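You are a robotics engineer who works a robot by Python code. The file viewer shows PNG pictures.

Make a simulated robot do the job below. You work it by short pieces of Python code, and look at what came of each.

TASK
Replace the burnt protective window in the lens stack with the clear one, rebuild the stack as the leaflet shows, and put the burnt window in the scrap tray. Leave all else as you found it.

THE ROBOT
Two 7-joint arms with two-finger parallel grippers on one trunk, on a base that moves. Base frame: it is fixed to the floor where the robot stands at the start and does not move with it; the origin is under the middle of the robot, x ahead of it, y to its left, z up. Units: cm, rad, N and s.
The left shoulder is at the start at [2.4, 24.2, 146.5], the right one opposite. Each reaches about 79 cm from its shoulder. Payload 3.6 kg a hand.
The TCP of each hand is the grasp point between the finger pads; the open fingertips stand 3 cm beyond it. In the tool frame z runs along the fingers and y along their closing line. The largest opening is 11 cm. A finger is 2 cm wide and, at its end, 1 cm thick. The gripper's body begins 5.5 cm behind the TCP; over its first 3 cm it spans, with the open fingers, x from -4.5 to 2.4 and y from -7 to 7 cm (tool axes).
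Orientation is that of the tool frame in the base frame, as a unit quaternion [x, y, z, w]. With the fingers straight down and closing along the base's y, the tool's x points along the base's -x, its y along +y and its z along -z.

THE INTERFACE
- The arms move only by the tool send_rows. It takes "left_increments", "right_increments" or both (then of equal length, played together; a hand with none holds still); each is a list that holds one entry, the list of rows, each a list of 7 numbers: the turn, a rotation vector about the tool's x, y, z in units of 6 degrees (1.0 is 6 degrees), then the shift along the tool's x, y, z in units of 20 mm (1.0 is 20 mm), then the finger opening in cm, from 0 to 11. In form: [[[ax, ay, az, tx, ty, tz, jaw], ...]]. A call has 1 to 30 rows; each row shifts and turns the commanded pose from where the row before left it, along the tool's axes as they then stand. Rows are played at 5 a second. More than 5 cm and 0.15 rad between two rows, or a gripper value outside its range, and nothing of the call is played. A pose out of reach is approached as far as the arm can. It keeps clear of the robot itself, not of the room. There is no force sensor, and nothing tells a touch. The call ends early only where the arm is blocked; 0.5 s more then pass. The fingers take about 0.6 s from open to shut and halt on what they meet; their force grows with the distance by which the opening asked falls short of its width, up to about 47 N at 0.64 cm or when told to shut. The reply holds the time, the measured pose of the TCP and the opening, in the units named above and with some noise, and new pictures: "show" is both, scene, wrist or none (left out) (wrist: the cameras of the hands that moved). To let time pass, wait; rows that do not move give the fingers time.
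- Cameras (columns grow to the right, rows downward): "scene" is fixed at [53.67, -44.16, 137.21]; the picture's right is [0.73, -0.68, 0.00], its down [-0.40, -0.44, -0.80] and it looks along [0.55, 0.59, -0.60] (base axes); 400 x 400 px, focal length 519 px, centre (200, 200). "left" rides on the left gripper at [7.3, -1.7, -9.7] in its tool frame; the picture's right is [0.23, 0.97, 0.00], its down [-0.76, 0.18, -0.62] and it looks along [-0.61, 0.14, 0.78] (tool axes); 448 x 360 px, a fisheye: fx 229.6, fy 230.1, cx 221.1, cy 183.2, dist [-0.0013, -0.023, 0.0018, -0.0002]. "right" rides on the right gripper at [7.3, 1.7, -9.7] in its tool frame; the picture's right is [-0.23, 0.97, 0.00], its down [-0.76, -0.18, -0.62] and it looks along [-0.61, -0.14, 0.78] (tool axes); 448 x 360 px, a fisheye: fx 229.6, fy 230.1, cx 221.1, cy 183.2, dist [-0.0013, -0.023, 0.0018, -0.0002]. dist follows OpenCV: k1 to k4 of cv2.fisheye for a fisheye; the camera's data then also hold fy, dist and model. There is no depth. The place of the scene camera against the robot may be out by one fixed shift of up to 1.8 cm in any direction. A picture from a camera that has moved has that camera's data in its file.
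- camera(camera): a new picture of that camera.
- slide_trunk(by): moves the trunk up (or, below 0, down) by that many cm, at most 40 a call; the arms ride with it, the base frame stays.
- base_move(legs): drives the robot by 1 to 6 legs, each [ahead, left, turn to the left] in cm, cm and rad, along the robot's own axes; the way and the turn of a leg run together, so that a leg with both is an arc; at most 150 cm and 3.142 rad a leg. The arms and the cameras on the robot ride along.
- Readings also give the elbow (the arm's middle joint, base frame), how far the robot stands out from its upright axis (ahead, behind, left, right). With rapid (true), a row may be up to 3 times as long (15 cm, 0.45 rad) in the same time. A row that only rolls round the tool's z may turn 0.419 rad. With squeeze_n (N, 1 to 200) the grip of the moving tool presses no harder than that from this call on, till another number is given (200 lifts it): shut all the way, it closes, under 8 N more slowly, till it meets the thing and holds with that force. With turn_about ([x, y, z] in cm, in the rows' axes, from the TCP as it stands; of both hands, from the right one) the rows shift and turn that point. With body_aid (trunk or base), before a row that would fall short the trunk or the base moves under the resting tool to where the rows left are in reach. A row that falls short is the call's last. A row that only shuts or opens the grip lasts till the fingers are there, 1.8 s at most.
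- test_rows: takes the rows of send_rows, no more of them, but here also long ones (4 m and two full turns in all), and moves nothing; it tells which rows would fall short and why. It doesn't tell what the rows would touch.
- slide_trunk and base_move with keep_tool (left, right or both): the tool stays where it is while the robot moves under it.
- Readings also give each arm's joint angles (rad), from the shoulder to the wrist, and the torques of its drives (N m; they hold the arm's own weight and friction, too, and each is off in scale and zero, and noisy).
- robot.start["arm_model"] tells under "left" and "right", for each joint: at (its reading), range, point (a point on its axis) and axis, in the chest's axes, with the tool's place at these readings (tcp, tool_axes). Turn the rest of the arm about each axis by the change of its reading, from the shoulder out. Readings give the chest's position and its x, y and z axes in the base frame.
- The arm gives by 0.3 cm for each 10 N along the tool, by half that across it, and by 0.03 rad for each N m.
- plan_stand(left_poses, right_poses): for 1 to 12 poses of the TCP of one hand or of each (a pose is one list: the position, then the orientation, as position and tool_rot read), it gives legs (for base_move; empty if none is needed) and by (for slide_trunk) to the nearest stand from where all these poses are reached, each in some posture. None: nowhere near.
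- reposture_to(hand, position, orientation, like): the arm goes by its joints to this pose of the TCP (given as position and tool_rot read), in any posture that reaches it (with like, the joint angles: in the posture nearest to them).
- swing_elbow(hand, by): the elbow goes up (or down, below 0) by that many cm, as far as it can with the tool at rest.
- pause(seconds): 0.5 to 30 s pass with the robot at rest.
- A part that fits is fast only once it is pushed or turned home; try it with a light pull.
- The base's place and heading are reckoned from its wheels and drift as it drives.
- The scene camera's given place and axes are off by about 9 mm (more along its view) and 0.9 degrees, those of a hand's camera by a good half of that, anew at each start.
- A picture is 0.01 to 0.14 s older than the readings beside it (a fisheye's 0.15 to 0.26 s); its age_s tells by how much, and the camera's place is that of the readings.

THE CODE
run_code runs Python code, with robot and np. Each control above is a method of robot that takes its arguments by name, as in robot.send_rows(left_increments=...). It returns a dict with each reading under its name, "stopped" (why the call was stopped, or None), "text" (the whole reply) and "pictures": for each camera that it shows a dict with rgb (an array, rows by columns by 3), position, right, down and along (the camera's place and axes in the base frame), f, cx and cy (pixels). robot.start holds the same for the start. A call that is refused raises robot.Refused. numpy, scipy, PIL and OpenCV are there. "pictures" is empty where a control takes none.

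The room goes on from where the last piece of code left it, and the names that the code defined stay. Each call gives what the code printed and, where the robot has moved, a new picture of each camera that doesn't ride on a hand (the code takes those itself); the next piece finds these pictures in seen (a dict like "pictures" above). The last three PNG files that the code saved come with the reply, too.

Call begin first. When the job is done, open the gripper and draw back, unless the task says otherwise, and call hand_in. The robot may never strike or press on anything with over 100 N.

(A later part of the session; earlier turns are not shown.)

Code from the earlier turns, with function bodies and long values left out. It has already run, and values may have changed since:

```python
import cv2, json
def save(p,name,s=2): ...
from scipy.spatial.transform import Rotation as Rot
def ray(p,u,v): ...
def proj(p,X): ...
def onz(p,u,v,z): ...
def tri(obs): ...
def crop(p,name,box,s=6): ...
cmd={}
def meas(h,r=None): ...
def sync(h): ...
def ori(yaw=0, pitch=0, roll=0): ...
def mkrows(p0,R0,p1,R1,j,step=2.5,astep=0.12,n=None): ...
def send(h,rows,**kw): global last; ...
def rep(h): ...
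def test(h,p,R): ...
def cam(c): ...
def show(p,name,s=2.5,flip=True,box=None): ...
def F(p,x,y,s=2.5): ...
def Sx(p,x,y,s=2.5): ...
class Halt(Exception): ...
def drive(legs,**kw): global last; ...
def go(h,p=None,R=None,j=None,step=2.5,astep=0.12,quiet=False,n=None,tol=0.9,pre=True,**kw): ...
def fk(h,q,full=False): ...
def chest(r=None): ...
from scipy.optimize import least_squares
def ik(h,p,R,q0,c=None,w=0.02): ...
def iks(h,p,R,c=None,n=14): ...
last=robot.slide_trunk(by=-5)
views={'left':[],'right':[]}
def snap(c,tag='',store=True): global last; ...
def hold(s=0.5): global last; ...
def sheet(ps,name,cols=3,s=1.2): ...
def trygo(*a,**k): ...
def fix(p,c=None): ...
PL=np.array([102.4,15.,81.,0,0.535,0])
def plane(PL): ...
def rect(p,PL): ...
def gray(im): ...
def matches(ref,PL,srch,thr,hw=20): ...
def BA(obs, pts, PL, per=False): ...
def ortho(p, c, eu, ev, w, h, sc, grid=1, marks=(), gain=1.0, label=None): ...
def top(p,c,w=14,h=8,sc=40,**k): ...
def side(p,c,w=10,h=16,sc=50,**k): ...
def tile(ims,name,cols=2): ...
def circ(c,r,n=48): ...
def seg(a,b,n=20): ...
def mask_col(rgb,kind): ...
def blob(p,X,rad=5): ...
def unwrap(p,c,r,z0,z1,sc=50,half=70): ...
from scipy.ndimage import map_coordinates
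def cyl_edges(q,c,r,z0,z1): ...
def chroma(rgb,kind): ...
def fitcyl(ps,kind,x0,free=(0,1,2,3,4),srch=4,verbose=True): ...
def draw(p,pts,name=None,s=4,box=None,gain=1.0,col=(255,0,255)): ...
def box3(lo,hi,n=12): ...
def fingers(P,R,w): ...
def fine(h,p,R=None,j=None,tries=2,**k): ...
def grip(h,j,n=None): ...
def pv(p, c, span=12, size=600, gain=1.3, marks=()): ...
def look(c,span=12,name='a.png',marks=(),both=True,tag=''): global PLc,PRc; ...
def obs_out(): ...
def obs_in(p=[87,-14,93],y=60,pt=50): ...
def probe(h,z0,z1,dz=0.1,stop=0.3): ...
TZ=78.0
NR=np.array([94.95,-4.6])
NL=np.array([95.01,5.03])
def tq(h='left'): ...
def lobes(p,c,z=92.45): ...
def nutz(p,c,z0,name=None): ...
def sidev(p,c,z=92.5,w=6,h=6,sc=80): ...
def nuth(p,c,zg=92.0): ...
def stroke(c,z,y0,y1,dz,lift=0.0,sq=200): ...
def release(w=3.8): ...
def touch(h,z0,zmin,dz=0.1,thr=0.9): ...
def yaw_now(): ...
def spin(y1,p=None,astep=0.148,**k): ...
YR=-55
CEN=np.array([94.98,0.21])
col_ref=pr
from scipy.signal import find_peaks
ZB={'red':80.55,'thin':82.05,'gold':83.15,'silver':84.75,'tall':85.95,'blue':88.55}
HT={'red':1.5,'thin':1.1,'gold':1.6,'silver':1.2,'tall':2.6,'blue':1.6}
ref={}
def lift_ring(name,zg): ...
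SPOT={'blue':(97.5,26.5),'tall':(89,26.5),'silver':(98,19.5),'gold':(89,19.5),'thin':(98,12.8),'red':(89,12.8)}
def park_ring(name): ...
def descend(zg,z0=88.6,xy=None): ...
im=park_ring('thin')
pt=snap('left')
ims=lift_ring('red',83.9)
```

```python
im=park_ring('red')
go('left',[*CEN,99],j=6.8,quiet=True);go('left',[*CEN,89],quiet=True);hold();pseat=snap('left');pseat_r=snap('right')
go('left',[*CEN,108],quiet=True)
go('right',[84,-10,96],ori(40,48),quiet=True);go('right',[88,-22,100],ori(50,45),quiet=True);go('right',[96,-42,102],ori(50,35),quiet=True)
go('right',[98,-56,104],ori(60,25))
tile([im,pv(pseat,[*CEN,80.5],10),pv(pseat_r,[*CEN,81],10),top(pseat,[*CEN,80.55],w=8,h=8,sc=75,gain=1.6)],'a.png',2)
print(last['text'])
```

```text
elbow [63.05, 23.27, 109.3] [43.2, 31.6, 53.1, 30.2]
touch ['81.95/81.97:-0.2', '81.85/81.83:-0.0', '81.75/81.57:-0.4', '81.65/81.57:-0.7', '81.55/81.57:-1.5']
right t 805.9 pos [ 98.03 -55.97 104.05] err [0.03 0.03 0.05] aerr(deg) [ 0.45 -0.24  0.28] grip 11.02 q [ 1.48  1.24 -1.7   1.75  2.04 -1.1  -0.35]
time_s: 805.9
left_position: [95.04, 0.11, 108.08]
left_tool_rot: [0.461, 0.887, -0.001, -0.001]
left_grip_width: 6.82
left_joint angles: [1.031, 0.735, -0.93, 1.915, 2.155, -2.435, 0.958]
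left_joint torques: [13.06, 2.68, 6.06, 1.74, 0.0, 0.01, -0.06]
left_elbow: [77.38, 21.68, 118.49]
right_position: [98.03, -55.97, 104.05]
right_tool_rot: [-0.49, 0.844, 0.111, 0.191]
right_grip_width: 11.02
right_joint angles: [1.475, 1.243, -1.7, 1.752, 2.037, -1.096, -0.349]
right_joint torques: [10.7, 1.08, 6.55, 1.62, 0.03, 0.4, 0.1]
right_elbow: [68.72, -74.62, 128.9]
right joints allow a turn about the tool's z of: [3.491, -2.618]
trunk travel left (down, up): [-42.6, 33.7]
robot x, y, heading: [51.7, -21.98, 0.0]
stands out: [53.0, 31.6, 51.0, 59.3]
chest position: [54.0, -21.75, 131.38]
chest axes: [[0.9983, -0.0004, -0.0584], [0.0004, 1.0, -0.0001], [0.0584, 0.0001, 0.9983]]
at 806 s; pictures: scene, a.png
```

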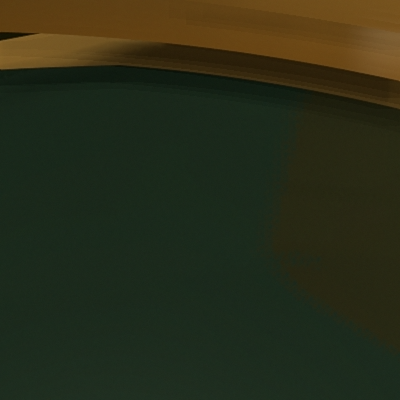

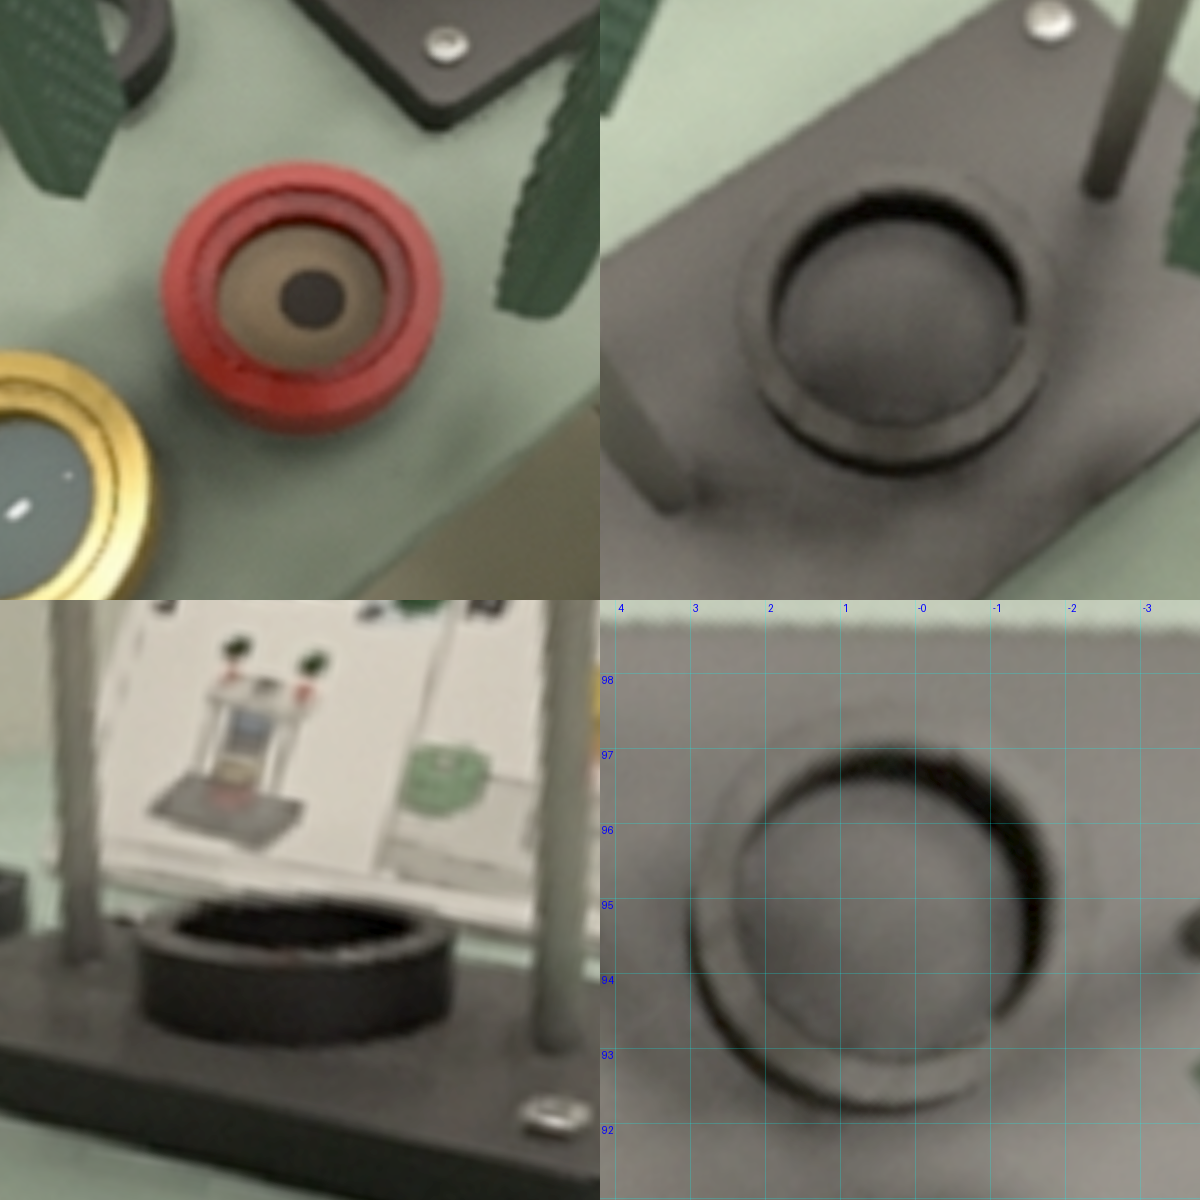

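```python
# constant camera pose in the tool frame
Ps=[];Rs=[]
for p in views['left']:
    if p.get('tag')!='cal': continue
    P,R=p['tcp']['left'];Ps.append(R.inv().apply(p['position']-P));Rs.append(R.inv()*Rot.from_matrix(np.array([p['right'],p['down'],p['along']]).T))
CP=np.median(Ps,0);CR=Rot.concatenate(Rs).mean().as_matrix();print(CP,np.std(Ps,0))
def atpose(p,P,R):
    q=dict(p);q.pop('raw',None);q['position']=np.array(P)+R.apply(CP);q['right'],q['down'],q['along']=(R.as_matrix()@CR).T;return q
def tl(p): return atpose(p,[0,0,0],ori(0))   # hand frame: x = away from the camera, y = left, z = up, origin TCP
def circfit(p,c,z,rs=(2.7,),sector=(-62,62),srch=0.45,ret=False):
    q=fix(p);c=np.array(c,float);f=cv2.GaussianBlur(p['rgb'].astype(np.float32),(0,0),0.5)
    d=c-q['position'][:2];a0=np.arctan2(d[1],d[0])
    a=a0+np.radians(np.linspace(*sector,40));U=np.c_[np.cos(a),np.sin(a)];r=rs[0]
    for it in range(3):
        t=np.arange(-srch,srch,0.01);X=c+U[:,None]*(r+t)[None,:,None];w=proj(q,np.concatenate([X,np.full(X.shape[:2]+(1,),z)],-1))
        v=np.stack([map_coordinates(f[...,k],[w[...,1],w[...,0]],order=3) for k in range(3)],-1);g=np.linalg.norm(np.gradient(v,axis=1),axis=2)
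        E=X[np.arange(len(a)),g.argmax(1)]
        s=least_squares(lambda x:np.linalg.norm(E-x,axis=1)-r,c,loss='cauchy',f_scale=0.03);c=s.x;srch=max(0.15,srch/2)
    return c,float(np.median(abs(s.fun)))
for n in ZB:
    zt=ZB[n]+HT[n]-ref[n]['zg']
    print(n,round(zt,2),[circfit(tl(ref[n][k]),[-0.1,0],zt,sector=(-75,75)) for k in('open','seated','hover')])
go('left',[94,-22,106],quiet=True)
last=robot.slide_trunk(by=-7);print(last['stopped'],last['left_position'],last['right_position'],last['chest position']);sync('left');sync('right')
go('left',[93.6,-34,97],ori(YR));go('left',[93.6,-34,85.5]);hold();pn=snap('left')
print(circfit(pn,[93.5,-34.05],79.8,sector=(-90,90)))
tile([top(pn,[93.5,-34,79.8],w=10,h=10,sc=60),pv(pn,[93.5,-34,79],12)],'a.png',2)
```

```text
[ 7.27 -1.71 -9.73] [0.1  0.07 0.06]
red -1.85 [(array([-0.17, -0.04]), 0.01510071884738906), (array([-0.15,  0.  ]), 0.012226513146763818), (array([-0.16, -0.  ]), 0.01343965232760369)]
thin -2.2 [(array([-0.2 , -0.02]), 0.01098960020175066), (array([-0.23,  0.03]), 0.012826802413101523), (array([-0.23,  0.02]), 0.014854866097006703)]
gold -1.75 [(array([-0.13,  0.04]), 0.006728969056286838), (array([-0.14,  0.03]), 0.009142472481679098), (array([-0.14,  0.02]), 0.009325058264691544)]
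silver -2.15 [(array([-0.52, -0.48]), 0.04840239433964166), (array([-0.11,  0.06]), 0.011568212038076009), (array([-0.1 ,  0.06]), 0.02039403748594948)]
tall -1.05 [(array([-0.12,  0.01]), 0.009984401981911528), (array([-0.15,  0.04]), 0.009886693061337715), (array([-0.15,  0.04]), 0.01065726558635749)]
blue -1.75 [(array([-0.04,  0.02]), 0.0099454090875164), (array([-0.03,  0.08]), 0.009956399469528865), (array([-0.03,  0.09]), 0.007875651955906449)]
None [94.03, -21.99, 99.23] [98.27, -55.97, 97.15] [55.43, -21.75, 124.42]
left t 811.2 pos [ 93.49 -34.16  96.82] err [-0.11 -0.16 -0.18] aerr(deg) [0.   0.26 0.23] grip 6.82 q [ 1.52 -0.18 -1.66  1.25  2.   -1.77  1.04]
left t 812.7 pos [ 93.58 -34.04  85.23] err [-0.02 -0.04 -0.27] aerr(deg) [ 0.2  -0.11 -0.28] grip 6.82 q [ 1.28 -0.24 -1.74  1.04  1.73 -1.57  0.85]
(array([ 93.38, -34.04]), 0.011355342896661957)
at 813 s; pictures: scene, a.png
```

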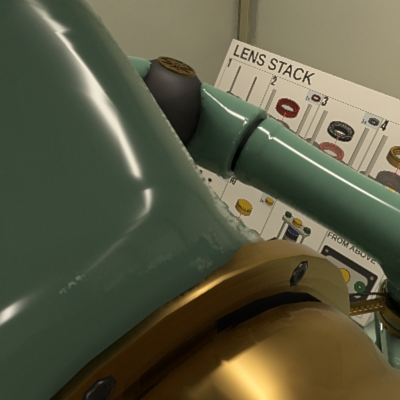

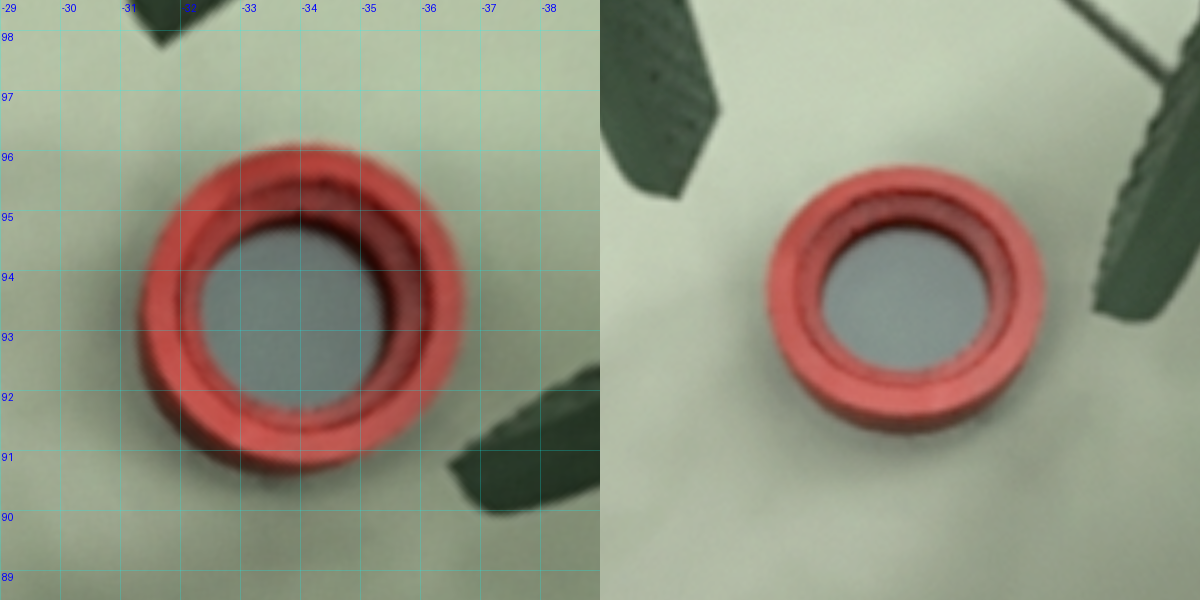

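```python
def h2w(v,yaw=None):
    return Rot.from_euler('z',YR if yaw is None else yaw,degrees=True).apply([v[0],v[1],0])
def centre_on(zt,want,fit=None,yaw=None,tol=0.035,n=3):
    for i in range(n):
        hold();p=snap('left');c,e=(fit or (lambda p:circfit(tl(p),want,zt,sector=(-75,75))))(p);d=c-np.array(want);print('centre',c,round(e,3),meas('left')[0])
        if np.linalg.norm(d)<tol or i==n-1: break
        assert np.linalg.norm(d)<0.7 and e<0.035
        go('left',cmd['left'][0]+h2w(d,yaw),quiet=True,pre=False)
    return p
go('left',[93.5,-34.1,81.85],step=0.8)
p=centre_on(-1.85,(-0.15,0.0))
grip('left',0,20)
go('left',cmd['left'][0]+[0,0,2],step=0.5,quiet=True);hold();pn=snap('left')
print(circfit(tl(pn),[-0.1,0],-1.85,sector=(-75,75)))
tile([top(tl(pn),[0,0,-1.85],w=9,h=9,sc=65),top(tl(ref['red']['hover']),[0,0,-1.85],w=9,h=9,sc=65)],'a.png',2)
```

```text
left t 814.5 pos [ 93.45 -34.27  81.55] err [-0.05 -0.17 -0.3 ] aerr(deg) [ 0.15 -0.21 -0.28] grip 6.82 q [ 1.2  -0.28 -1.76  0.92  1.66 -1.5   0.77]
centre [-0.2  -0.04] 0.01 [ 93.44 -34.26  81.57]
centre [-0.19 -0.07] 0.015 [ 93.59 -34.12  81.81]
centre [-0.12  0.05] 0.01 [ 93.32 -34.22  81.65]
left t 818.8 pos [ 93.33 -34.24  81.63] err [-0.02 -0.15 -0.22] aerr(deg) [ 0.2  -0.11 -0.28] grip 5.35 q [ 1.2  -0.28 -1.76  0.92  1.66 -1.5   0.77]
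(array([-0.15, -0.01]), 0.010053517230531606)
at 821 s; pictures: scene, a.png
```

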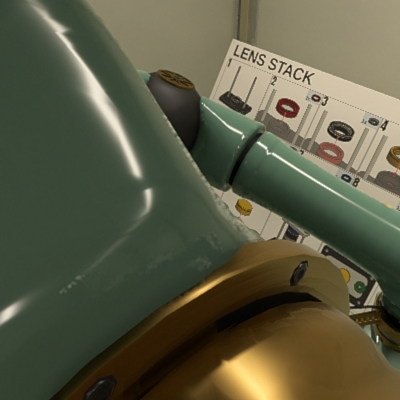

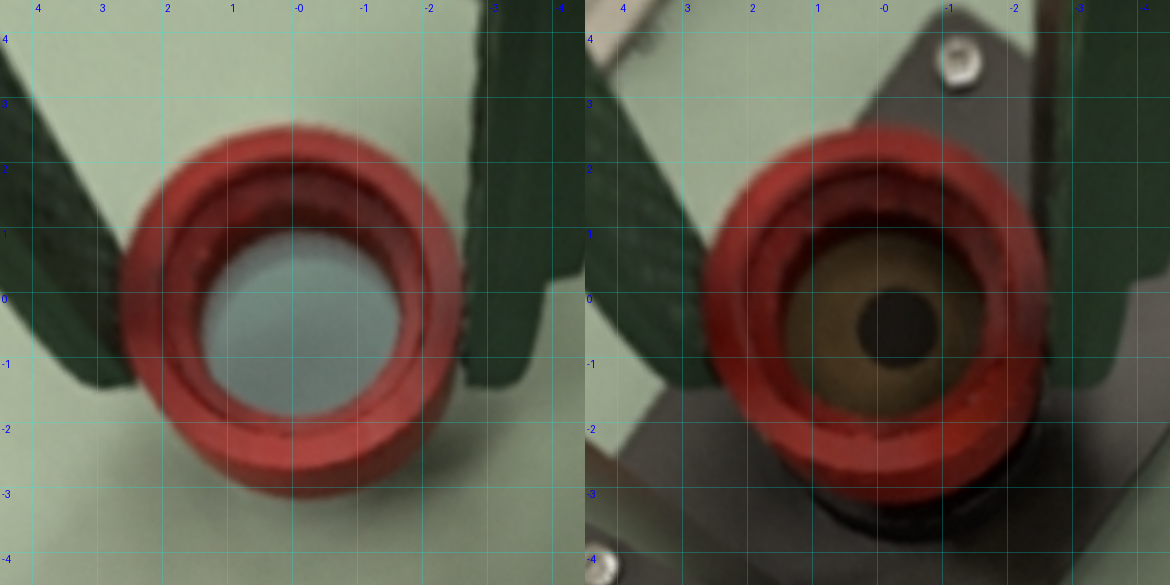

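```python
go('left',[93.5,-30,98],step=1.5,quiet=True);go('left',[94,-22,99],quiet=True)
last=robot.slide_trunk(by=7);print(last['stopped'],last['left_position'],last['right_position'],last['chest position']);sync('left');sync('right')
go('left',[*CEN,101],ori(YR))
go('right',[96,-42,102],ori(50,35),quiet=True);go('right',[88,-22,100],ori(50,45),quiet=True);go('right',[84,-10,96],ori(40,48),quiet=True);go('right',[84,-8,85.5],ori(38,50))
def scene_pts(p,P,R,held=3.2,zlow=-4.2):
    q=fix(atpose(p,P,R));g=cv2.cvtColor(p['rgb'],cv2.COLOR_RGB2GRAY)
    c=cv2.goodFeaturesToTrack(g,900,0.01,5,blockSize=5)[:,0];o=q['position'];po,pu,pvv=plane(PL);pn=np.cross(pu,pvv);out=[]
    for u,v in c:
        if np.hypot(u-221,v-183)>225 or min(u,v,447-u,359-v)<9: continue
        d=ray(q,u,v);X=None
        if d[2]<-0.1:
            Y=o+d*(79.35-o[2])/d[2]
            if abs(Y[0]-95)<4.7 and abs(Y[1]-0.2)<7.8 and np.linalg.norm(Y[:2]-CEN)>4.5: X=Y
        if X is None:
            t=((po-o)@pn)/(d@pn);Y=o+t*d
            if t>0 and 0.5<(Y-po)@pu<40 and -0.5<(Y-po)@pvv<28: X=Y
        if X is None: continue
        S=seg(o,X,90);T=R.inv().apply(S-P)
        bad=((abs(T[:,0])<1.7)&(abs(T[:,1])<5.8)&(T[:,2]<3.6))|((abs(T[:,0])<3.0)&(abs(T[:,1])<6.3)&(T[:,2]<-4.6))|((np.hypot(T[:,0],T[:,1])<held)&(T[:,2]>0.3)&(T[:,2]<-zlow))
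        for N in (NL,NR): bad|=(np.linalg.norm(S[:,:2]-N,axis=1)<0.9)&(S[:,2]<93.3)
        bad|=(np.linalg.norm(S[:,:2]-CEN,axis=1)<3.2)&(S[:,2]<P[2]-1)
        if not bad.any(): out.append((u,v,*X))
    return np.array(out)
def norm8(p):
    g=np.log(p['rgb'].astype(np.float32).mean(2)+20);g=cv2.GaussianBlur(g,(0,0),0.7)-cv2.GaussianBlur(g,(0,0),5);return np.clip(128+170*g,0,255).astype(np.uint8)
def reloc(pref,p,P,R,verbose=True,**k):
    A=scene_pts(pref,P,R,**k);u0=A[:,:2].astype(np.float32)
    u1,st,er=cv2.calcOpticalFlowPyrLK(norm8(pref),norm8(p),u0,None,winSize=(11,11),maxLevel=2)
    ok=(st[:,0]==1)&(er[:,0]<14);X=A[ok,2:];u1=u1[ok];wt=np.where(X[:,0]<101,2.5,1.0)
    def f(x): return np.r_[((proj(fix(atpose(p,P+x[:3],Rot.from_rotvec(x[3:])*R)),X)-u1)*wt[:,None]).ravel(),x[3:]/0.02]
    s=least_squares(f,np.zeros(6),loss='cauchy',f_scale=0.4,x_scale=[1,1,1,.05,.05,.05])
    tip=s.x[:3]+np.cross(s.x[3:],[0,0,-3.4])
    if verbose: print('reloc n',ok.sum(),'base',(wt>1).sum(),'shift at tip',tip,'rot',np.degrees(s.x[3:]),'med',round(float(np.median(abs(s.fun))),2))
    return tip,s.x[3:]
go('left',[*CEN,92],quiet=True);descend(84.9);go('left',[*CEN,84.9],pre=False)
hold();pl=snap('left');pr=snap('right')
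reloc(ref['red']['hover'],pl,np.r_[CEN,84.9],ori(YR))
reloc(ref['red']['hover'],ref['red']['seated'],np.r_[CEN,84.9],ori(YR))
tile([pv(pl,[*CEN,81.4],10),pv(pr,[*CEN,81.4],8,gain=1.7),pv(ref['red']['hover'],[*CEN,81.4],10),pv(ref['red']['hover_r'],[*CEN,81.4],8,gain=1.7)],'a.png',2)
```

```text
None [94.07, -22.14, 105.72] [98.21, -56.03, 103.93] [54.07, -21.72, 130.96]
left t 828.1 pos [ 94.8    0.24 101.28] err [-0.18  0.03  0.28] aerr(deg) [-0.   -0.26  0.13] grip 5.35 q [ 1.55  0.82 -1.81  1.88  1.87 -1.55  0.58]
right t 835.2 pos [83.91 -7.8  85.66] err [-0.09  0.2   0.16] aerr(deg) [-0.07  0.2   0.1 ] grip 11.02 q [ 0.36  0.06 -1.39  1.54 -0.07 -1.09  1.24]
descent ok [-0.32 -0.65 -0.54  0.06 -0.1   0.07  0.  ]
left t 843.5 pos [94.93  0.29 85.2 ] err [-0.05  0.08  0.3 ] aerr(deg) [-0.   -0.26  0.13] grip 5.35 q [ 1.21  0.66 -1.85  1.53  1.54 -1.22  0.4 ]
reloc n 26 base 5 shift at tip [-0.13  0.13  0.24] rot [ 0.01 -0.23 -0.03] med 0.03
reloc n 24 base 5 shift at tip [ 0.03  0.02 -1.01] rot [-0.07 -0.05 -0.01] med 0.05
at 844 s; pictures: scene, a.png
```

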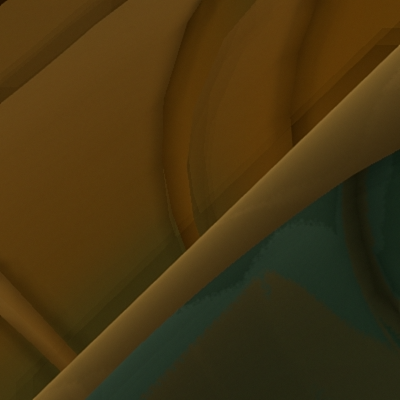

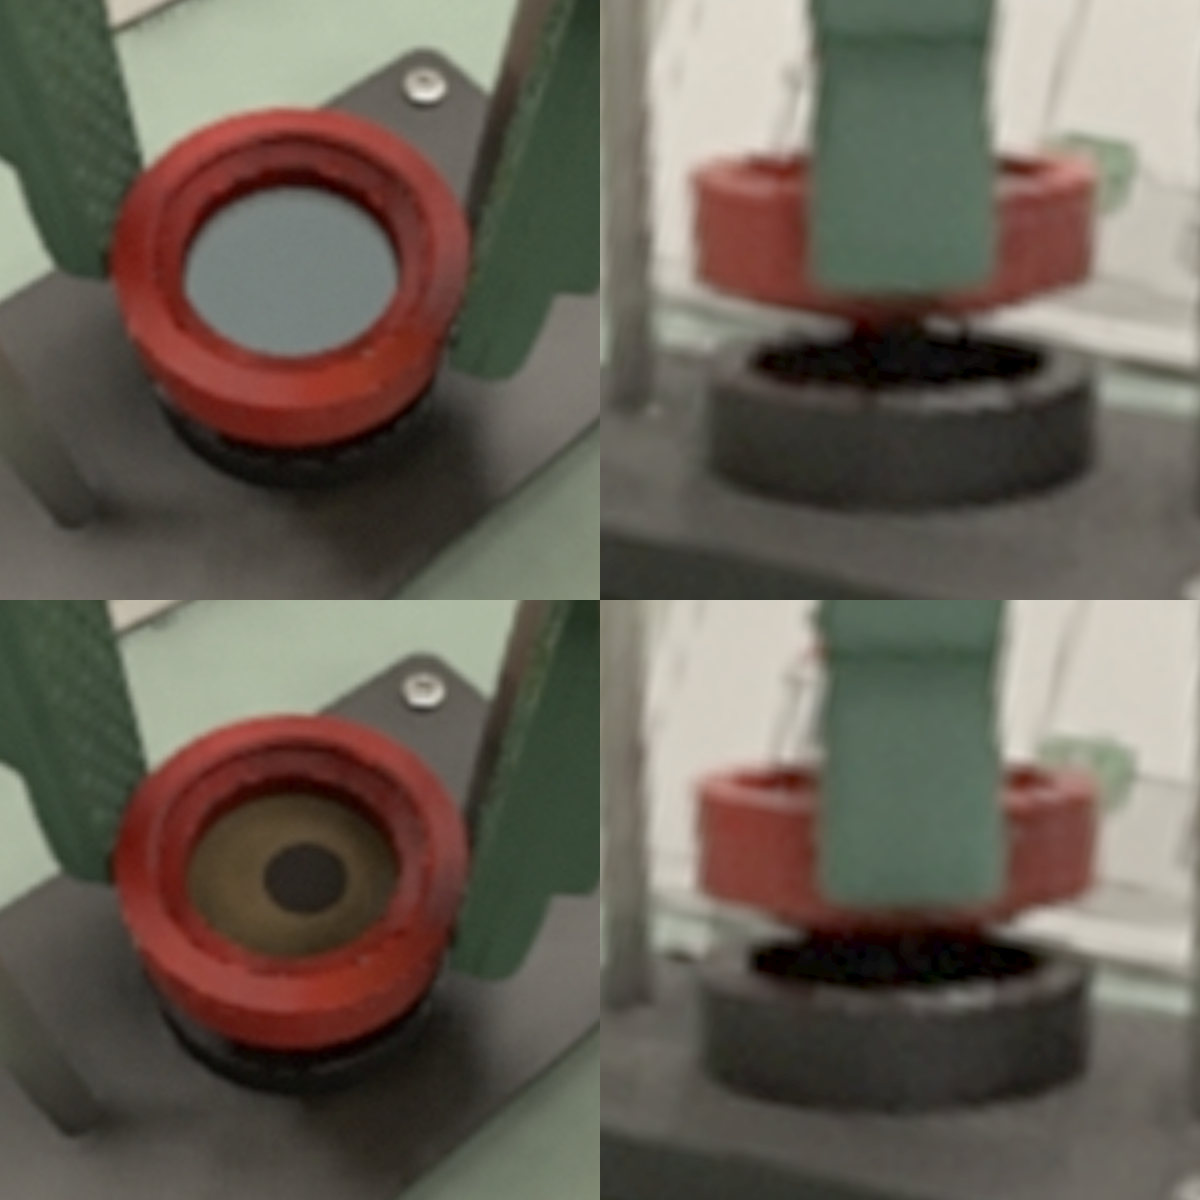

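```python
def inhand(name,p):
    zt=ZB[name]+HT[name]-ref[name]['zg']
    c0,e0=circfit(tl(ref[name]['seated']),[-0.12,0.03],zt,sector=(-75,75),srch=0.3);c1,e1=circfit(tl(p),c0,zt,sector=(-75,75),srch=0.3)
    print('in hand',c1-c0,round(e1,3));assert e1<0.035;return c1-c0
def align(name,extra=(0,0)):
    zg=ref[name]['zg'];Ph=np.r_[CEN,zg+1.0]
    s0,_=reloc(ref[name]['hover'],ref[name]['seated'],Ph,ori(YR),verbose=False)
    for i in range(4):
        hold();p=snap('left')
        if i==0: off=-h2w(inhand(name,p))+np.r_[s0[:2],0]+h2w(extra)
        s,a=reloc(ref[name]['hover'],p,Ph,ori(YR));e=s-off
        assert np.linalg.norm(e)<0.8
        if np.linalg.norm(e[:2])<0.035 and abs(e[2])<0.08: break
        P,R=cmd['left'];cmd['left']=(P+e,Rot.from_rotvec(a)*R if i==0 else R);go('left',P,R,quiet=True,pre=False)
    return p
def seat(name):
    zg=ref[name]['zg']
    z=touch('left',zg+0.55,zg-0.35,dz=0.1,thr=1.3)
    hold();p=snap('left');s,a=reloc(ref[name]['seated'],p,np.r_[CEN,zg],ori(YR));inhand(name,p)
    pr=snap('right');c=[*CEN,ZB[name]+0.3]
    return z,s,[pv(p,c,10),pv(pr,c,8,gain=1.7)]
align('red');pr=snap('right');im0=pv(pr,[*CEN,81.4],8,gain=1.7)
z,s,ims=seat('red')
tile([im0]+ims+[pv(ref['red']['seated_r'],[*CEN,ZB['red']+.3],8,gain=1.7)],'a.png',2)
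```

```text
in hand [ 0.01 -0.02] 0.015
reloc n 26 base 5 shift at tip [-0.15  0.21  0.14] rot [ 0.03 -0.33 -0.01] med 0.02
reloc n 26 base 5 shift at tip [ 0.01  0.02 -0.02] rot [-0.23 -0.01  0.03] med 0.03
reloc n 26 base 5 shift at tip [0.01 0.02 0.01] rot [-0.28  0.12  0.04] med 0.03
reloc n 26 base 5 shift at tip [ 0.04  0.04 -0.06] rot [-0.29  0.06 -0.01] med 0.03
touch ['84.35/84.42:0.2', '84.25/84.26:-0.0', '84.15/84.14:0.0', '84.05/84.10:-0.4', '83.95/84.04:-0.7', '83.85/84.07:-0.8', '83.75/84.07:-1.8']
reloc n 28 base 5 shift at tip [-0.02  0.03  0.11] rot [-0.25  0.   -0.05] med 0.03
in hand [ 0.07 -0.01] 0.022
at 852 s; pictures: scene, a.png
```

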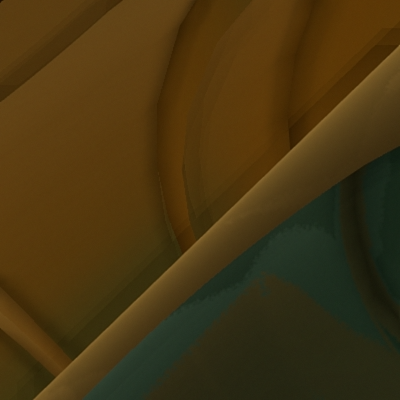

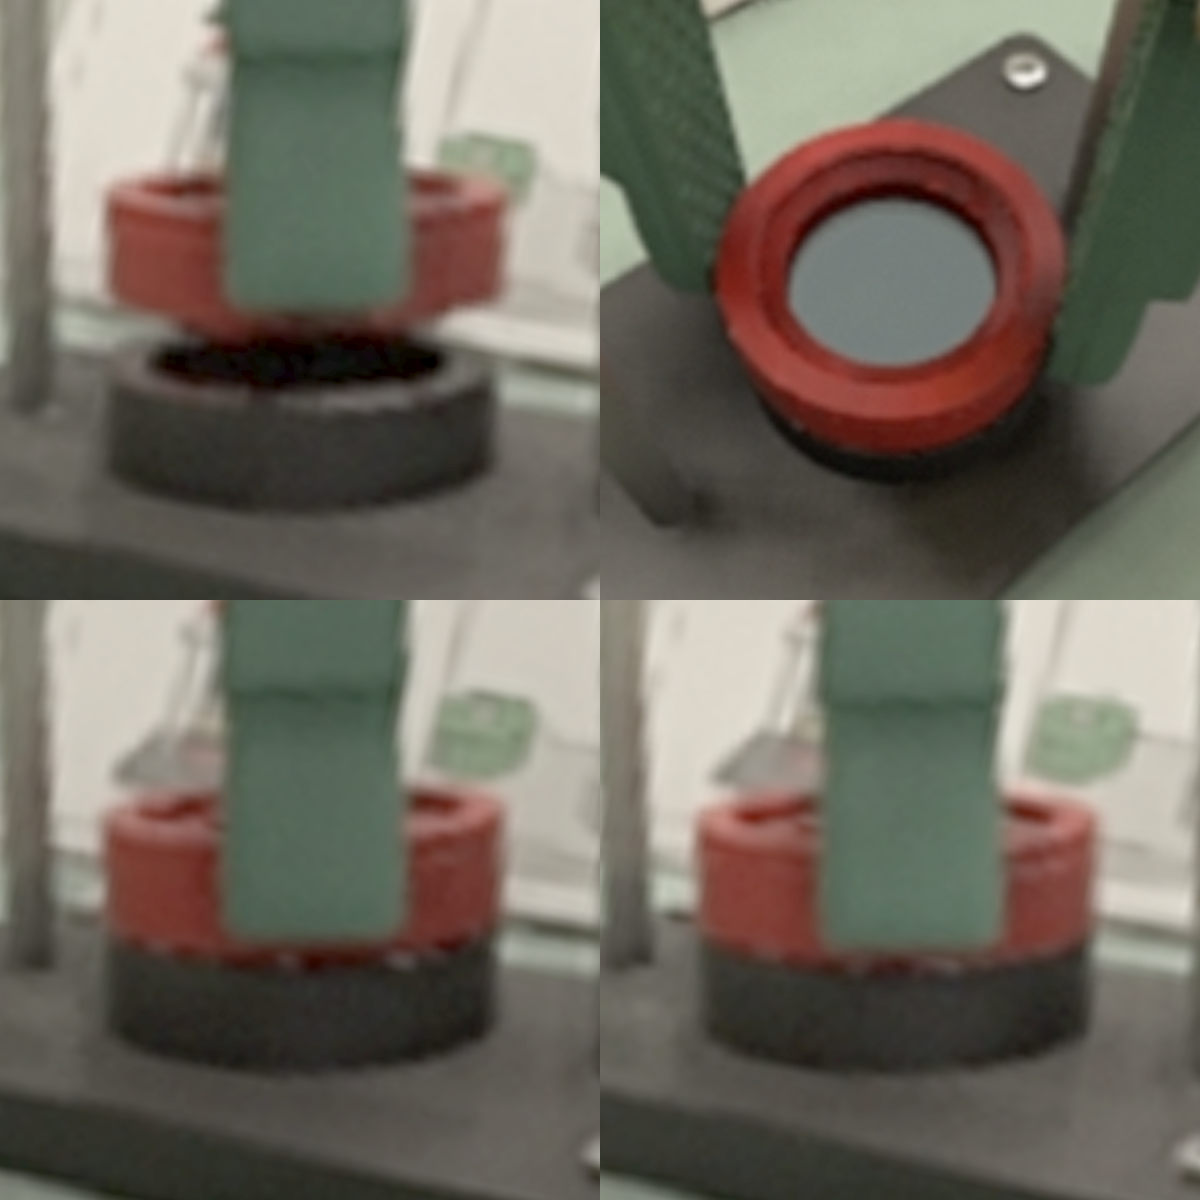

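```python
P=cmd['left'][0]
go('left',P+[0,0,0.35],quiet=True,pre=False);go('left',P+[0,0,0.35]+h2w((-0.06,0)),quiet=True,pre=False)
z,s,ims=seat('red')
go('left',cmd['left'][0]+[0,0,0.1],quiet=True,pre=False);release(6.6);hold();p=snap('left')
s,a=reloc(ref['red']['open'],p,np.r_[CEN,83.9],ori(YR));print(circfit(tl(p),[-0.1,0],-1.85-s[2],sector=(-75,75)))
go('left',cmd['left'][0]+[0,0,5],quiet=True,step=0.8);hold();pr=snap('right');pl=snap('left')
tile(ims+[pv(pl,[*CEN,81.5],10),pv(pr,[*CEN,81],8,gain=1.7)],'a.png',2)
```

```text
touch ['84.35/84.35:-0.0', '84.25/84.31:-0.1', '84.15/84.18:-0.3', '84.05/84.09:0.1', '83.95/84.08:-0.9', '83.85/84.06:-0.7', '83.75/84.04:-2.1']
reloc n 28 base 5 shift at tip [-0.02  0.03  0.1 ] rot [-0.23 -0.   -0.02] med 0.02
in hand [ 0.07 -0.01] 0.021
reloc n 30 base 7 shift at tip [ 0.03  0.1  -0.03] rot [-0.22  0.12 -0.04] med 0.03
(array([-0.05, -0.09]), 0.011708431893845628)
at 862 s; pictures: scene, a.png
```

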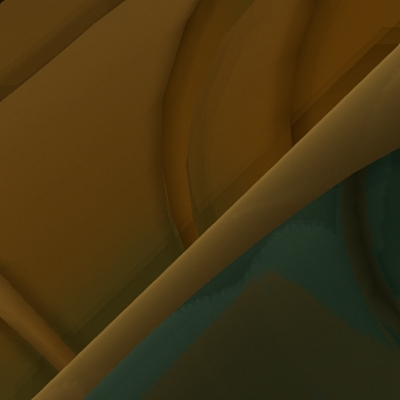

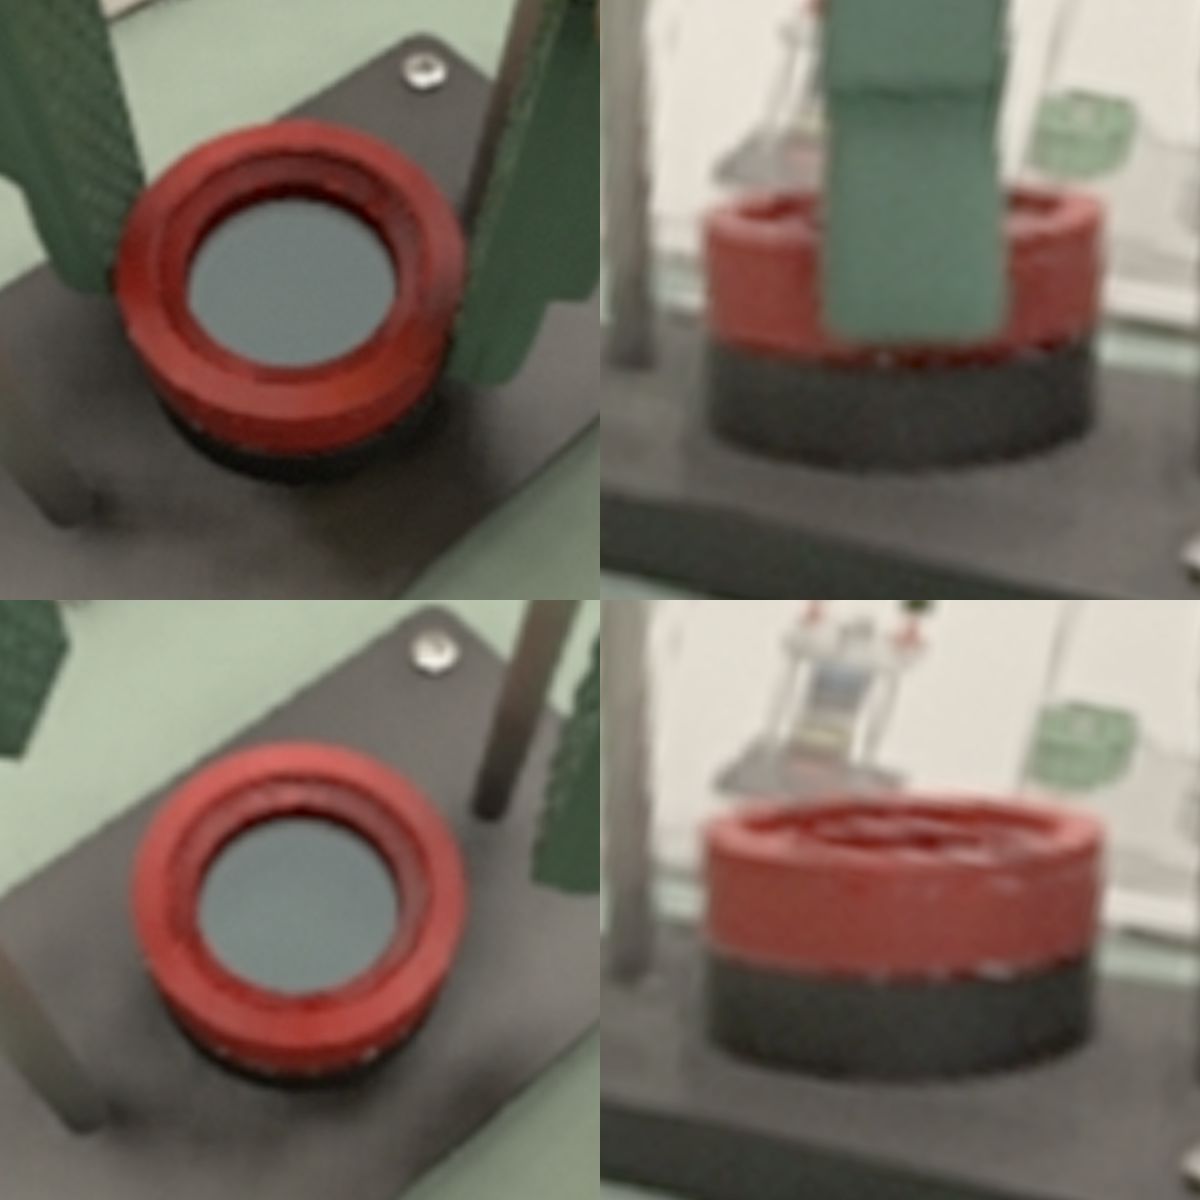

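```python
def sv(p,z,h=4.5,w=7,sc=110,gain=1.8):
    q=fix(p);d=np.r_[CEN-q['position'][:2],0];d/=np.linalg.norm(d)
    return ortho(p,np.r_[CEN,z],[d[1],-d[0],0],[0,0,1],w,h,sc,grid=0.5,gain=gain)
def avgsnap(c,n=4):
    ps=[snap(c,store=False) for i in range(n)];p=dict(ps[0]);p['rgb']=np.mean([a['rgb'] for a in ps],0).round().astype(np.uint8);return p
pr=avgsnap('right')
tile([sv(pr,80.6),sv(ref['thin']['hover_r'],80.6),sv(ref['gold']['hover_r'],80.6),sv(pseat_r,80.6)],'a.png',2)
def edges(p,z0=78.8,z1=91,ang=(-25,25),thr=0.1):
    q=fix(p);d=q['position'][:2]-CEN;a0=np.arctan2(d[1],d[0]);z=np.arange(z0,z1,0.02);prof=0
    for a in a0+np.radians(np.linspace(*ang,15)):
        w=proj(q,np.c_[CEN[0]+2.7*np.cos(a)+0*z,CEN[1]+2.7*np.sin(a)+0*z,z]);prof=prof+np.stack([map_coordinates(p['rgb'][...,c].astype(float),[w[:,1],w[:,0]],order=3) for c in range(3)],1)
    g=np.linalg.norm(np.gradient(prof,axis=0),axis=1);k,_=find_peaks(g,height=g.max()*thr,distance=25);return z[k]
for p in (pr,ref['thin']['hover_r'],ref['gold']['hover_r']):
    print(edges(p,78.8,82.5,(-50,-25)),edges(p,78.8,82.5,(25,50)))
```

```text
[79.26 80.64 81.98] [79.3  80.58 82.02]
[79.22 80.56 82.2 ] [79.28 80.6  82.24]
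[79.22 80.56 82.  ] [79.28 80.6  82.06]
at 862 s; pictures: a.png
```

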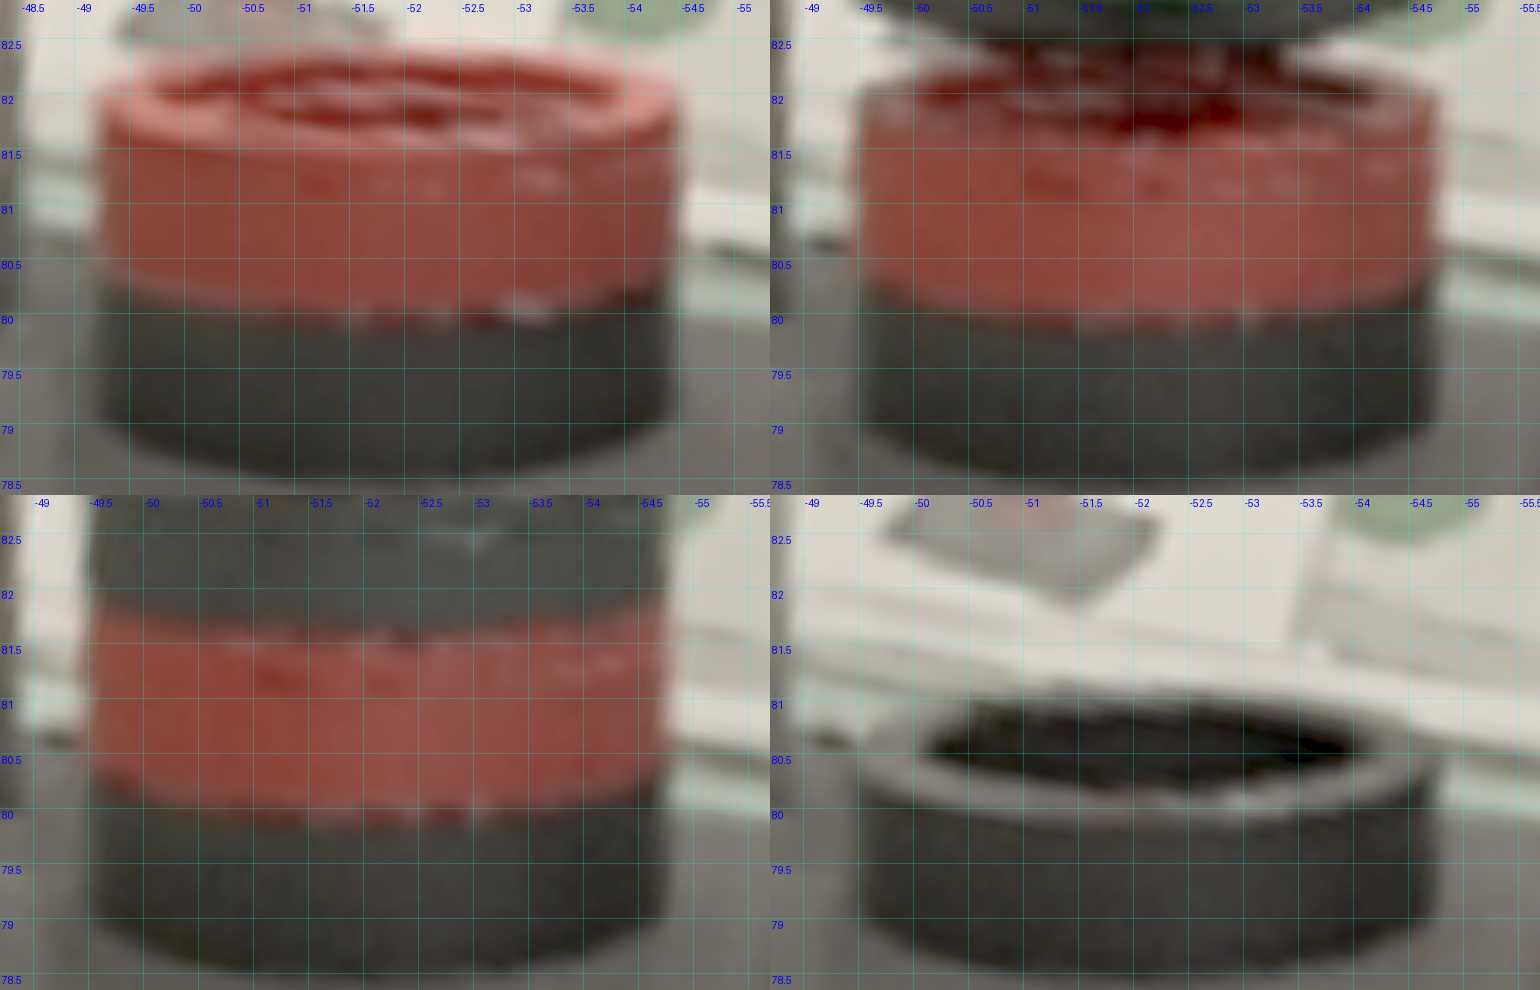

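```python
def debias(target,steps=(1.2,0.8,0.5),axes=(0,1,2)):
    es=[]
    for dz in steps:
        go('left',np.array(target)+[0,0,dz],quiet=True,pre=False,step=1.5);es.append(meas('left')[0]-cmd['left'][0])
    e=np.mean(es,0);e=np.array([e[i] if i in axes else 0 for i in range(3)]);cmd['left']=(cmd['left'][0]+e,cmd['left'][1])
    go('left',target,quiet=True,pre=False,step=0.5);print('bias',e)
def pick_ring(name,n=20):
    s=SPOT[name];zg=ref[name]['zg'];zt=ZB[name]+HT[name]-zg;z=TZ+0.25+(zg-ZB[name])
    P=cmd['left'][0]
    go('left',[P[0],P[1],99],quiet=True,step=1.5);go('left',[*s,99],ori(YR),j=6.8,quiet=True);go('left',[*s,z+3],quiet=True)
    debias([*s,z])
    want,_=circfit(tl(ref[name]['seated']),[-0.12,0.03],zt,sector=(-75,75),srch=0.3)
    centre_on(zt,want,fit=lambda p:circfit(tl(p),want,zt,sector=(-75,75),srch=0.35),tol=0.06,n=2)
    grip('left',0,n);assert 5.2<last['left_grip_width']<5.5
    P=cmd['left'][0];go('left',P+[0,0,1.5],quiet=True,step=0.5,pre=False);go('left',[P[0],P[1],99],quiet=True,step=1.5)
def put_ring(name):
    zg=ref[name]['zg']
    go('left',[*CEN,99],quiet=True,step=2)
    if zg+1<88.4: descend(zg+1.0)
    go('left',[*CEN,zg+1.0],quiet=True,step=1.2)
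    align(name);c=[*CEN,ZB[name]+0.6];im0=pv(snap('right'),c,8,gain=1.7)
    z,s,ims=seat(name)
    return s,[im0]+ims
def letgo(name):
    go('left',cmd['left'][0]+[0,0,0.1],quiet=True,pre=False);release(6.6)
    go('left',cmd['left'][0]+[0,0,5],quiet=True,step=0.8);hold();pr=avgsnap('right');zt=ZB[name]+HT[name]
    print('edges',edges(pr,78.8,zt+0.25,(-50,-25)),edges(pr,78.8,zt+0.25,(25,50)))
    return sv(pr,ZB[name]-0.5,h=7,w=7,sc=85)
pick_ring('thin');s,ims=put_ring('thin')
if s[2]<0.17: ims.append(letgo('thin'))
tile(ims,'a.png',2)
```

```text
bias [ 0.14 -0.07 -0.13]
centre [0.11 0.14] 0.009 [97.99 12.93 81.54]
centre [-0.27 -0.03] 0.009 [98.32 12.51 81.66]
left t 872.8 pos [98.3  12.54 81.64] err [ 0.01 -0.05  0.09] aerr(deg) [-0.15  0.46 -0.03] grip 5.32 q [ 1.11  0.75 -1.76  1.17  1.7  -1.09 -0.15]
descent ok [-0.76 -0.74 -0.02 -0.1  -0.15  0.02  0.03]
in hand [0.04 0.05] 0.009
reloc n 33 base 4 shift at tip [-0.06  0.14  0.21] rot [-0.31  0.63 -0.21] med 0.03
reloc n 33 base 4 shift at tip [-0.09 -0.08 -0.06] rot [ 0.03 -0.44  0.3 ] med 0.03
touch ['85.80/85.73:-1.1', '85.70/85.57:-0.6', '85.60/85.58:-0.7', '85.50/85.46:0.1', '85.40/85.46:-0.5', '85.30/85.45:-2.2']
reloc n 34 base 6 shift at tip [ 0.01 -0.   -0.17] rot [ 0.07 -0.45  0.29] med 0.02
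in hand [0.04 0.05] 0.01
edges [79.26 80.64 82.08 83.2 ] [79.28 80.58 81.6  82.14 83.2 ]
at 893 s; pictures: scene, a.png
```

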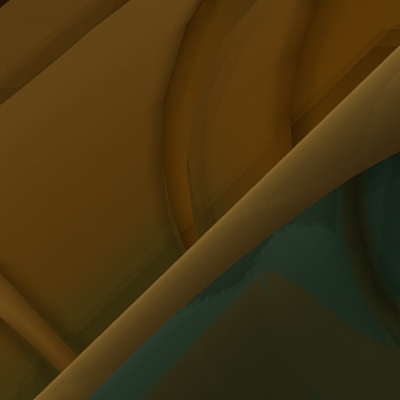

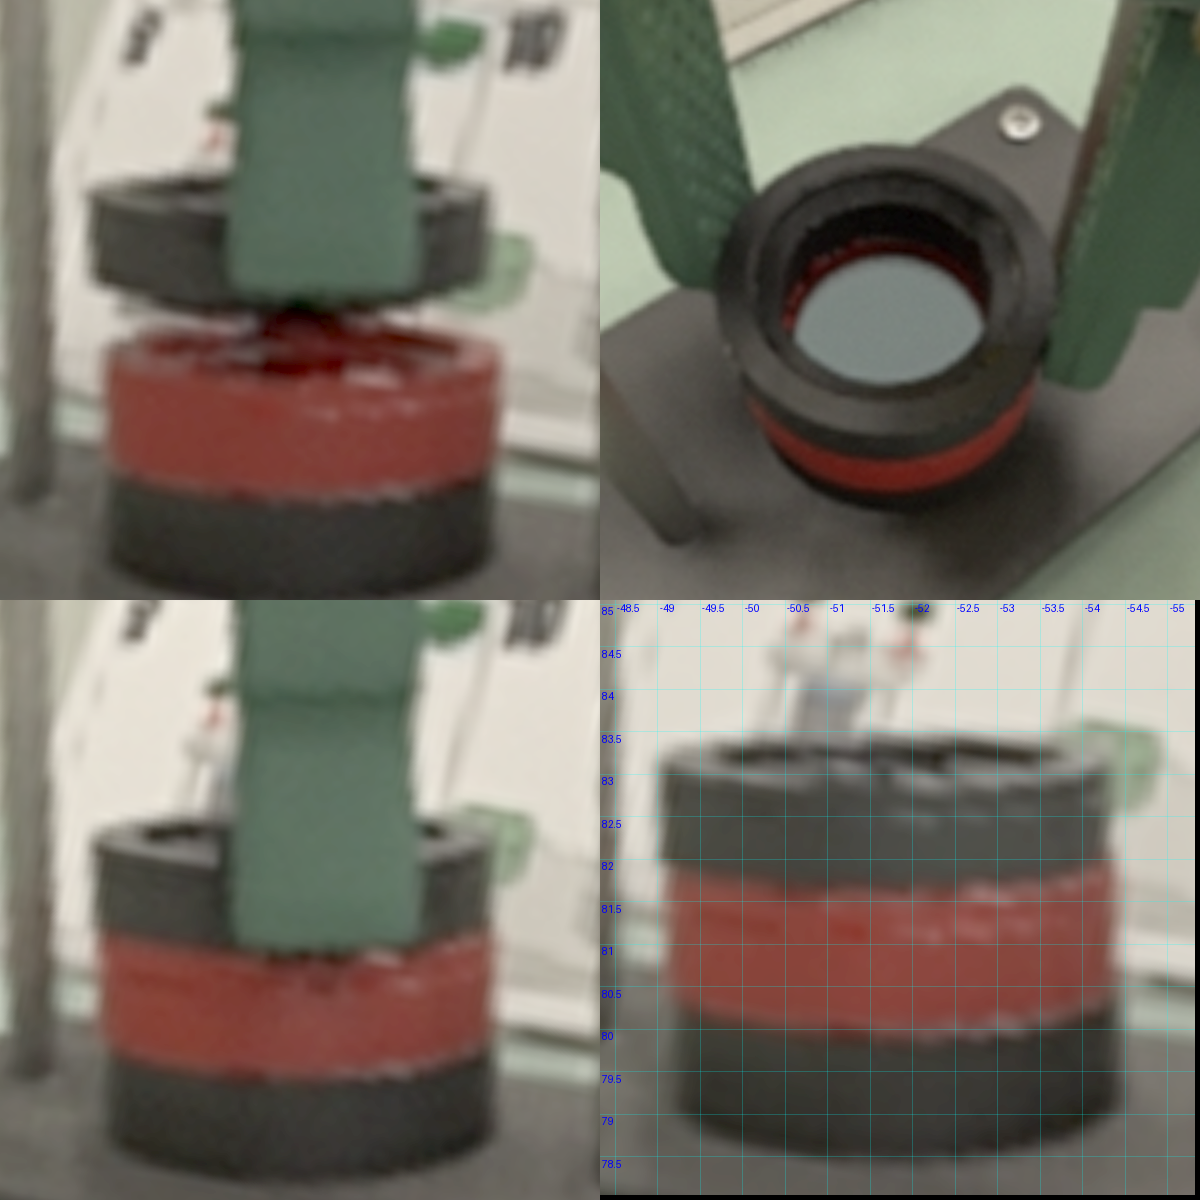

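```python
def hprof(p,z0,z1):
    q=fix(p);d=np.r_[CEN-q['position'][:2],0];D=np.linalg.norm(d);d/=D;eu=np.array([d[1],-d[0],0])
    s=np.arange(-6,6,0.01);zs=np.linspace(z0,z1,12);X=np.r_[CEN,0]+s[None,:,None]*eu+zs[:,None,None]*np.array([0,0,1.]);w=proj(q,X)
    v=np.stack([map_coordinates(np.sqrt(p['rgb'][...,c].astype(float)),[w[...,1],w[...,0]],order=3).mean(0) for c in range(3)],1)
    from scipy.ndimage import gaussian_filter1d
    g=np.linalg.norm(gaussian_filter1d(v,3,axis=0,order=1),axis=1)
    rods=[]
    for N in (NL,NR):
        r=np.r_[N-q['position'][:2],0];rods.append((r@eu)*D/(r@d))
    return s,g,rods,D,eu
def pk(s,g,x,w):
    m=abs(s-x)<w;k=g[m].argmax();gg=g[m];ss=s[m];sel=(abs(ss-ss[k])<0.1)&(gg>0.7*gg[k]);return (ss[sel]*gg[sel]).sum()/gg[sel].sum()
def rodoff(p,z0=82.5,z1=90):
    s,g,rods,D,eu=hprof(p,z0,z1);o=[]
    for x,w in zip(rods,(0.33,0.43)): o.append((pk(s,g,x-w,0.3)+pk(s,g,x+w,0.3))/2-x)
    return np.array(o)
def ringoff(p,z0,z1,ro=None):
    s,g,rods,D,eu=hprof(p,z0,z1);a,b=pk(s,g,-2.7,0.4),pk(s,g,2.7,0.4);ro=rodoff(p) if ro is None else ro
    return round((a+b)/2-ro.mean(),3),round(b-a,2)
def column(p,upto='blue'):
    ro=rodoff(p);out={'rods':ro,'seat':ringoff(p,79.6,80.2,ro)}
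    for n in ZB:
        out[n]=ringoff(p,ZB[n]+0.3,ZB[n]+HT[n]-0.3,ro)
        if n==upto: break
    print({k:np.round(v,2).tolist() for k,v in out.items()})
column(col_ref);column(ref['silver']['seated_r'],'silver');pr=avgsnap('right');column(pr,'thin')
```

```text
{'rods': [-0.14, -0.21], 'seat': [0.03, 5.23], 'red': [0.02, 5.23], 'thin': [0.0, 5.31], 'gold': [-0.0, 5.33], 'silver': [-0.01, 5.34], 'tall': [-0.0, 5.3], 'blue': [0.01, 5.32]}
{'rods': [-0.05, -0.12], 'seat': [0.03, 5.26], 'red': [0.0, 5.28], 'thin': [0.01, 5.28], 'gold': [-0.0, 5.32], 'silver': [0.02, 5.33]}
{'rods': [0.02, -0.04], 'seat': [0.02, 5.24], 'red': [-0.08, 5.28], 'thin': [-0.14, 5.3]}
at 893 s; pictures: none, as the robot has not moved
```

```python
def square(yaw,z,n=8,ztop=99):
    P=cmd['left'][0];go('left',[P[0],P[1],max(P[2],92 if ztop<95 else 95)],quiet=True,step=1.5)
    go('left',[*CEN,95.5],ori(yaw),j=6.6,quiet=True,astep=0.15)
    debias([*CEN,max(z,89)],steps=(2.4,1.6,0.8,0.4))
    if z<88.4: descend(z)
    go('left',[*CEN,z],quiet=True,pre=False);t0=tq()
    grip('left',0,n);hold();print(tq()-t0);p=snap('left');release(6.6)
    go('left',[*CEN,95.5],quiet=True,step=1.0);return p
p=square(-125,83.25)
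go('left',[*CEN,96],ori(YR),quiet=True,astep=0.15)
hold();pr=avgsnap('right');column(pr,'thin');print(edges(pr,78.8,83.4,(-50,-25)),edges(pr,78.8,83.4,(25,50)))
tile([pv(p,[*CEN,82],12),sv(pr,81.5,h=7,w=7,sc=85)],'a.png',2)
```

```text
bias [-0.05 -0.15 -0.06]
descent ok [-0.77 -0.12 -0.1  -0.66  0.12  0.07 -0.01]
left t 909.9 pos [95.02  0.26 82.98] err [ 0.04  0.05 -0.27] aerr(deg) [ 0.31 -0.35  0.44] grip 5.36 q [ 1.13  0.64 -1.8   1.46  1.51 -1.22 -0.85]
[ 0.33 -1.79  0.93  0.42  0.23  0.5  -0.02]
{'rods': [0.02, -0.04], 'seat': [0.02, 5.26], 'red': [-0.04, 5.3], 'thin': [-0.04, 5.28]}
[79.26 80.62 82.14 83.18] [79.28 80.56 81.62 82.12 83.18]
at 917 s; pictures: scene, a.png
```

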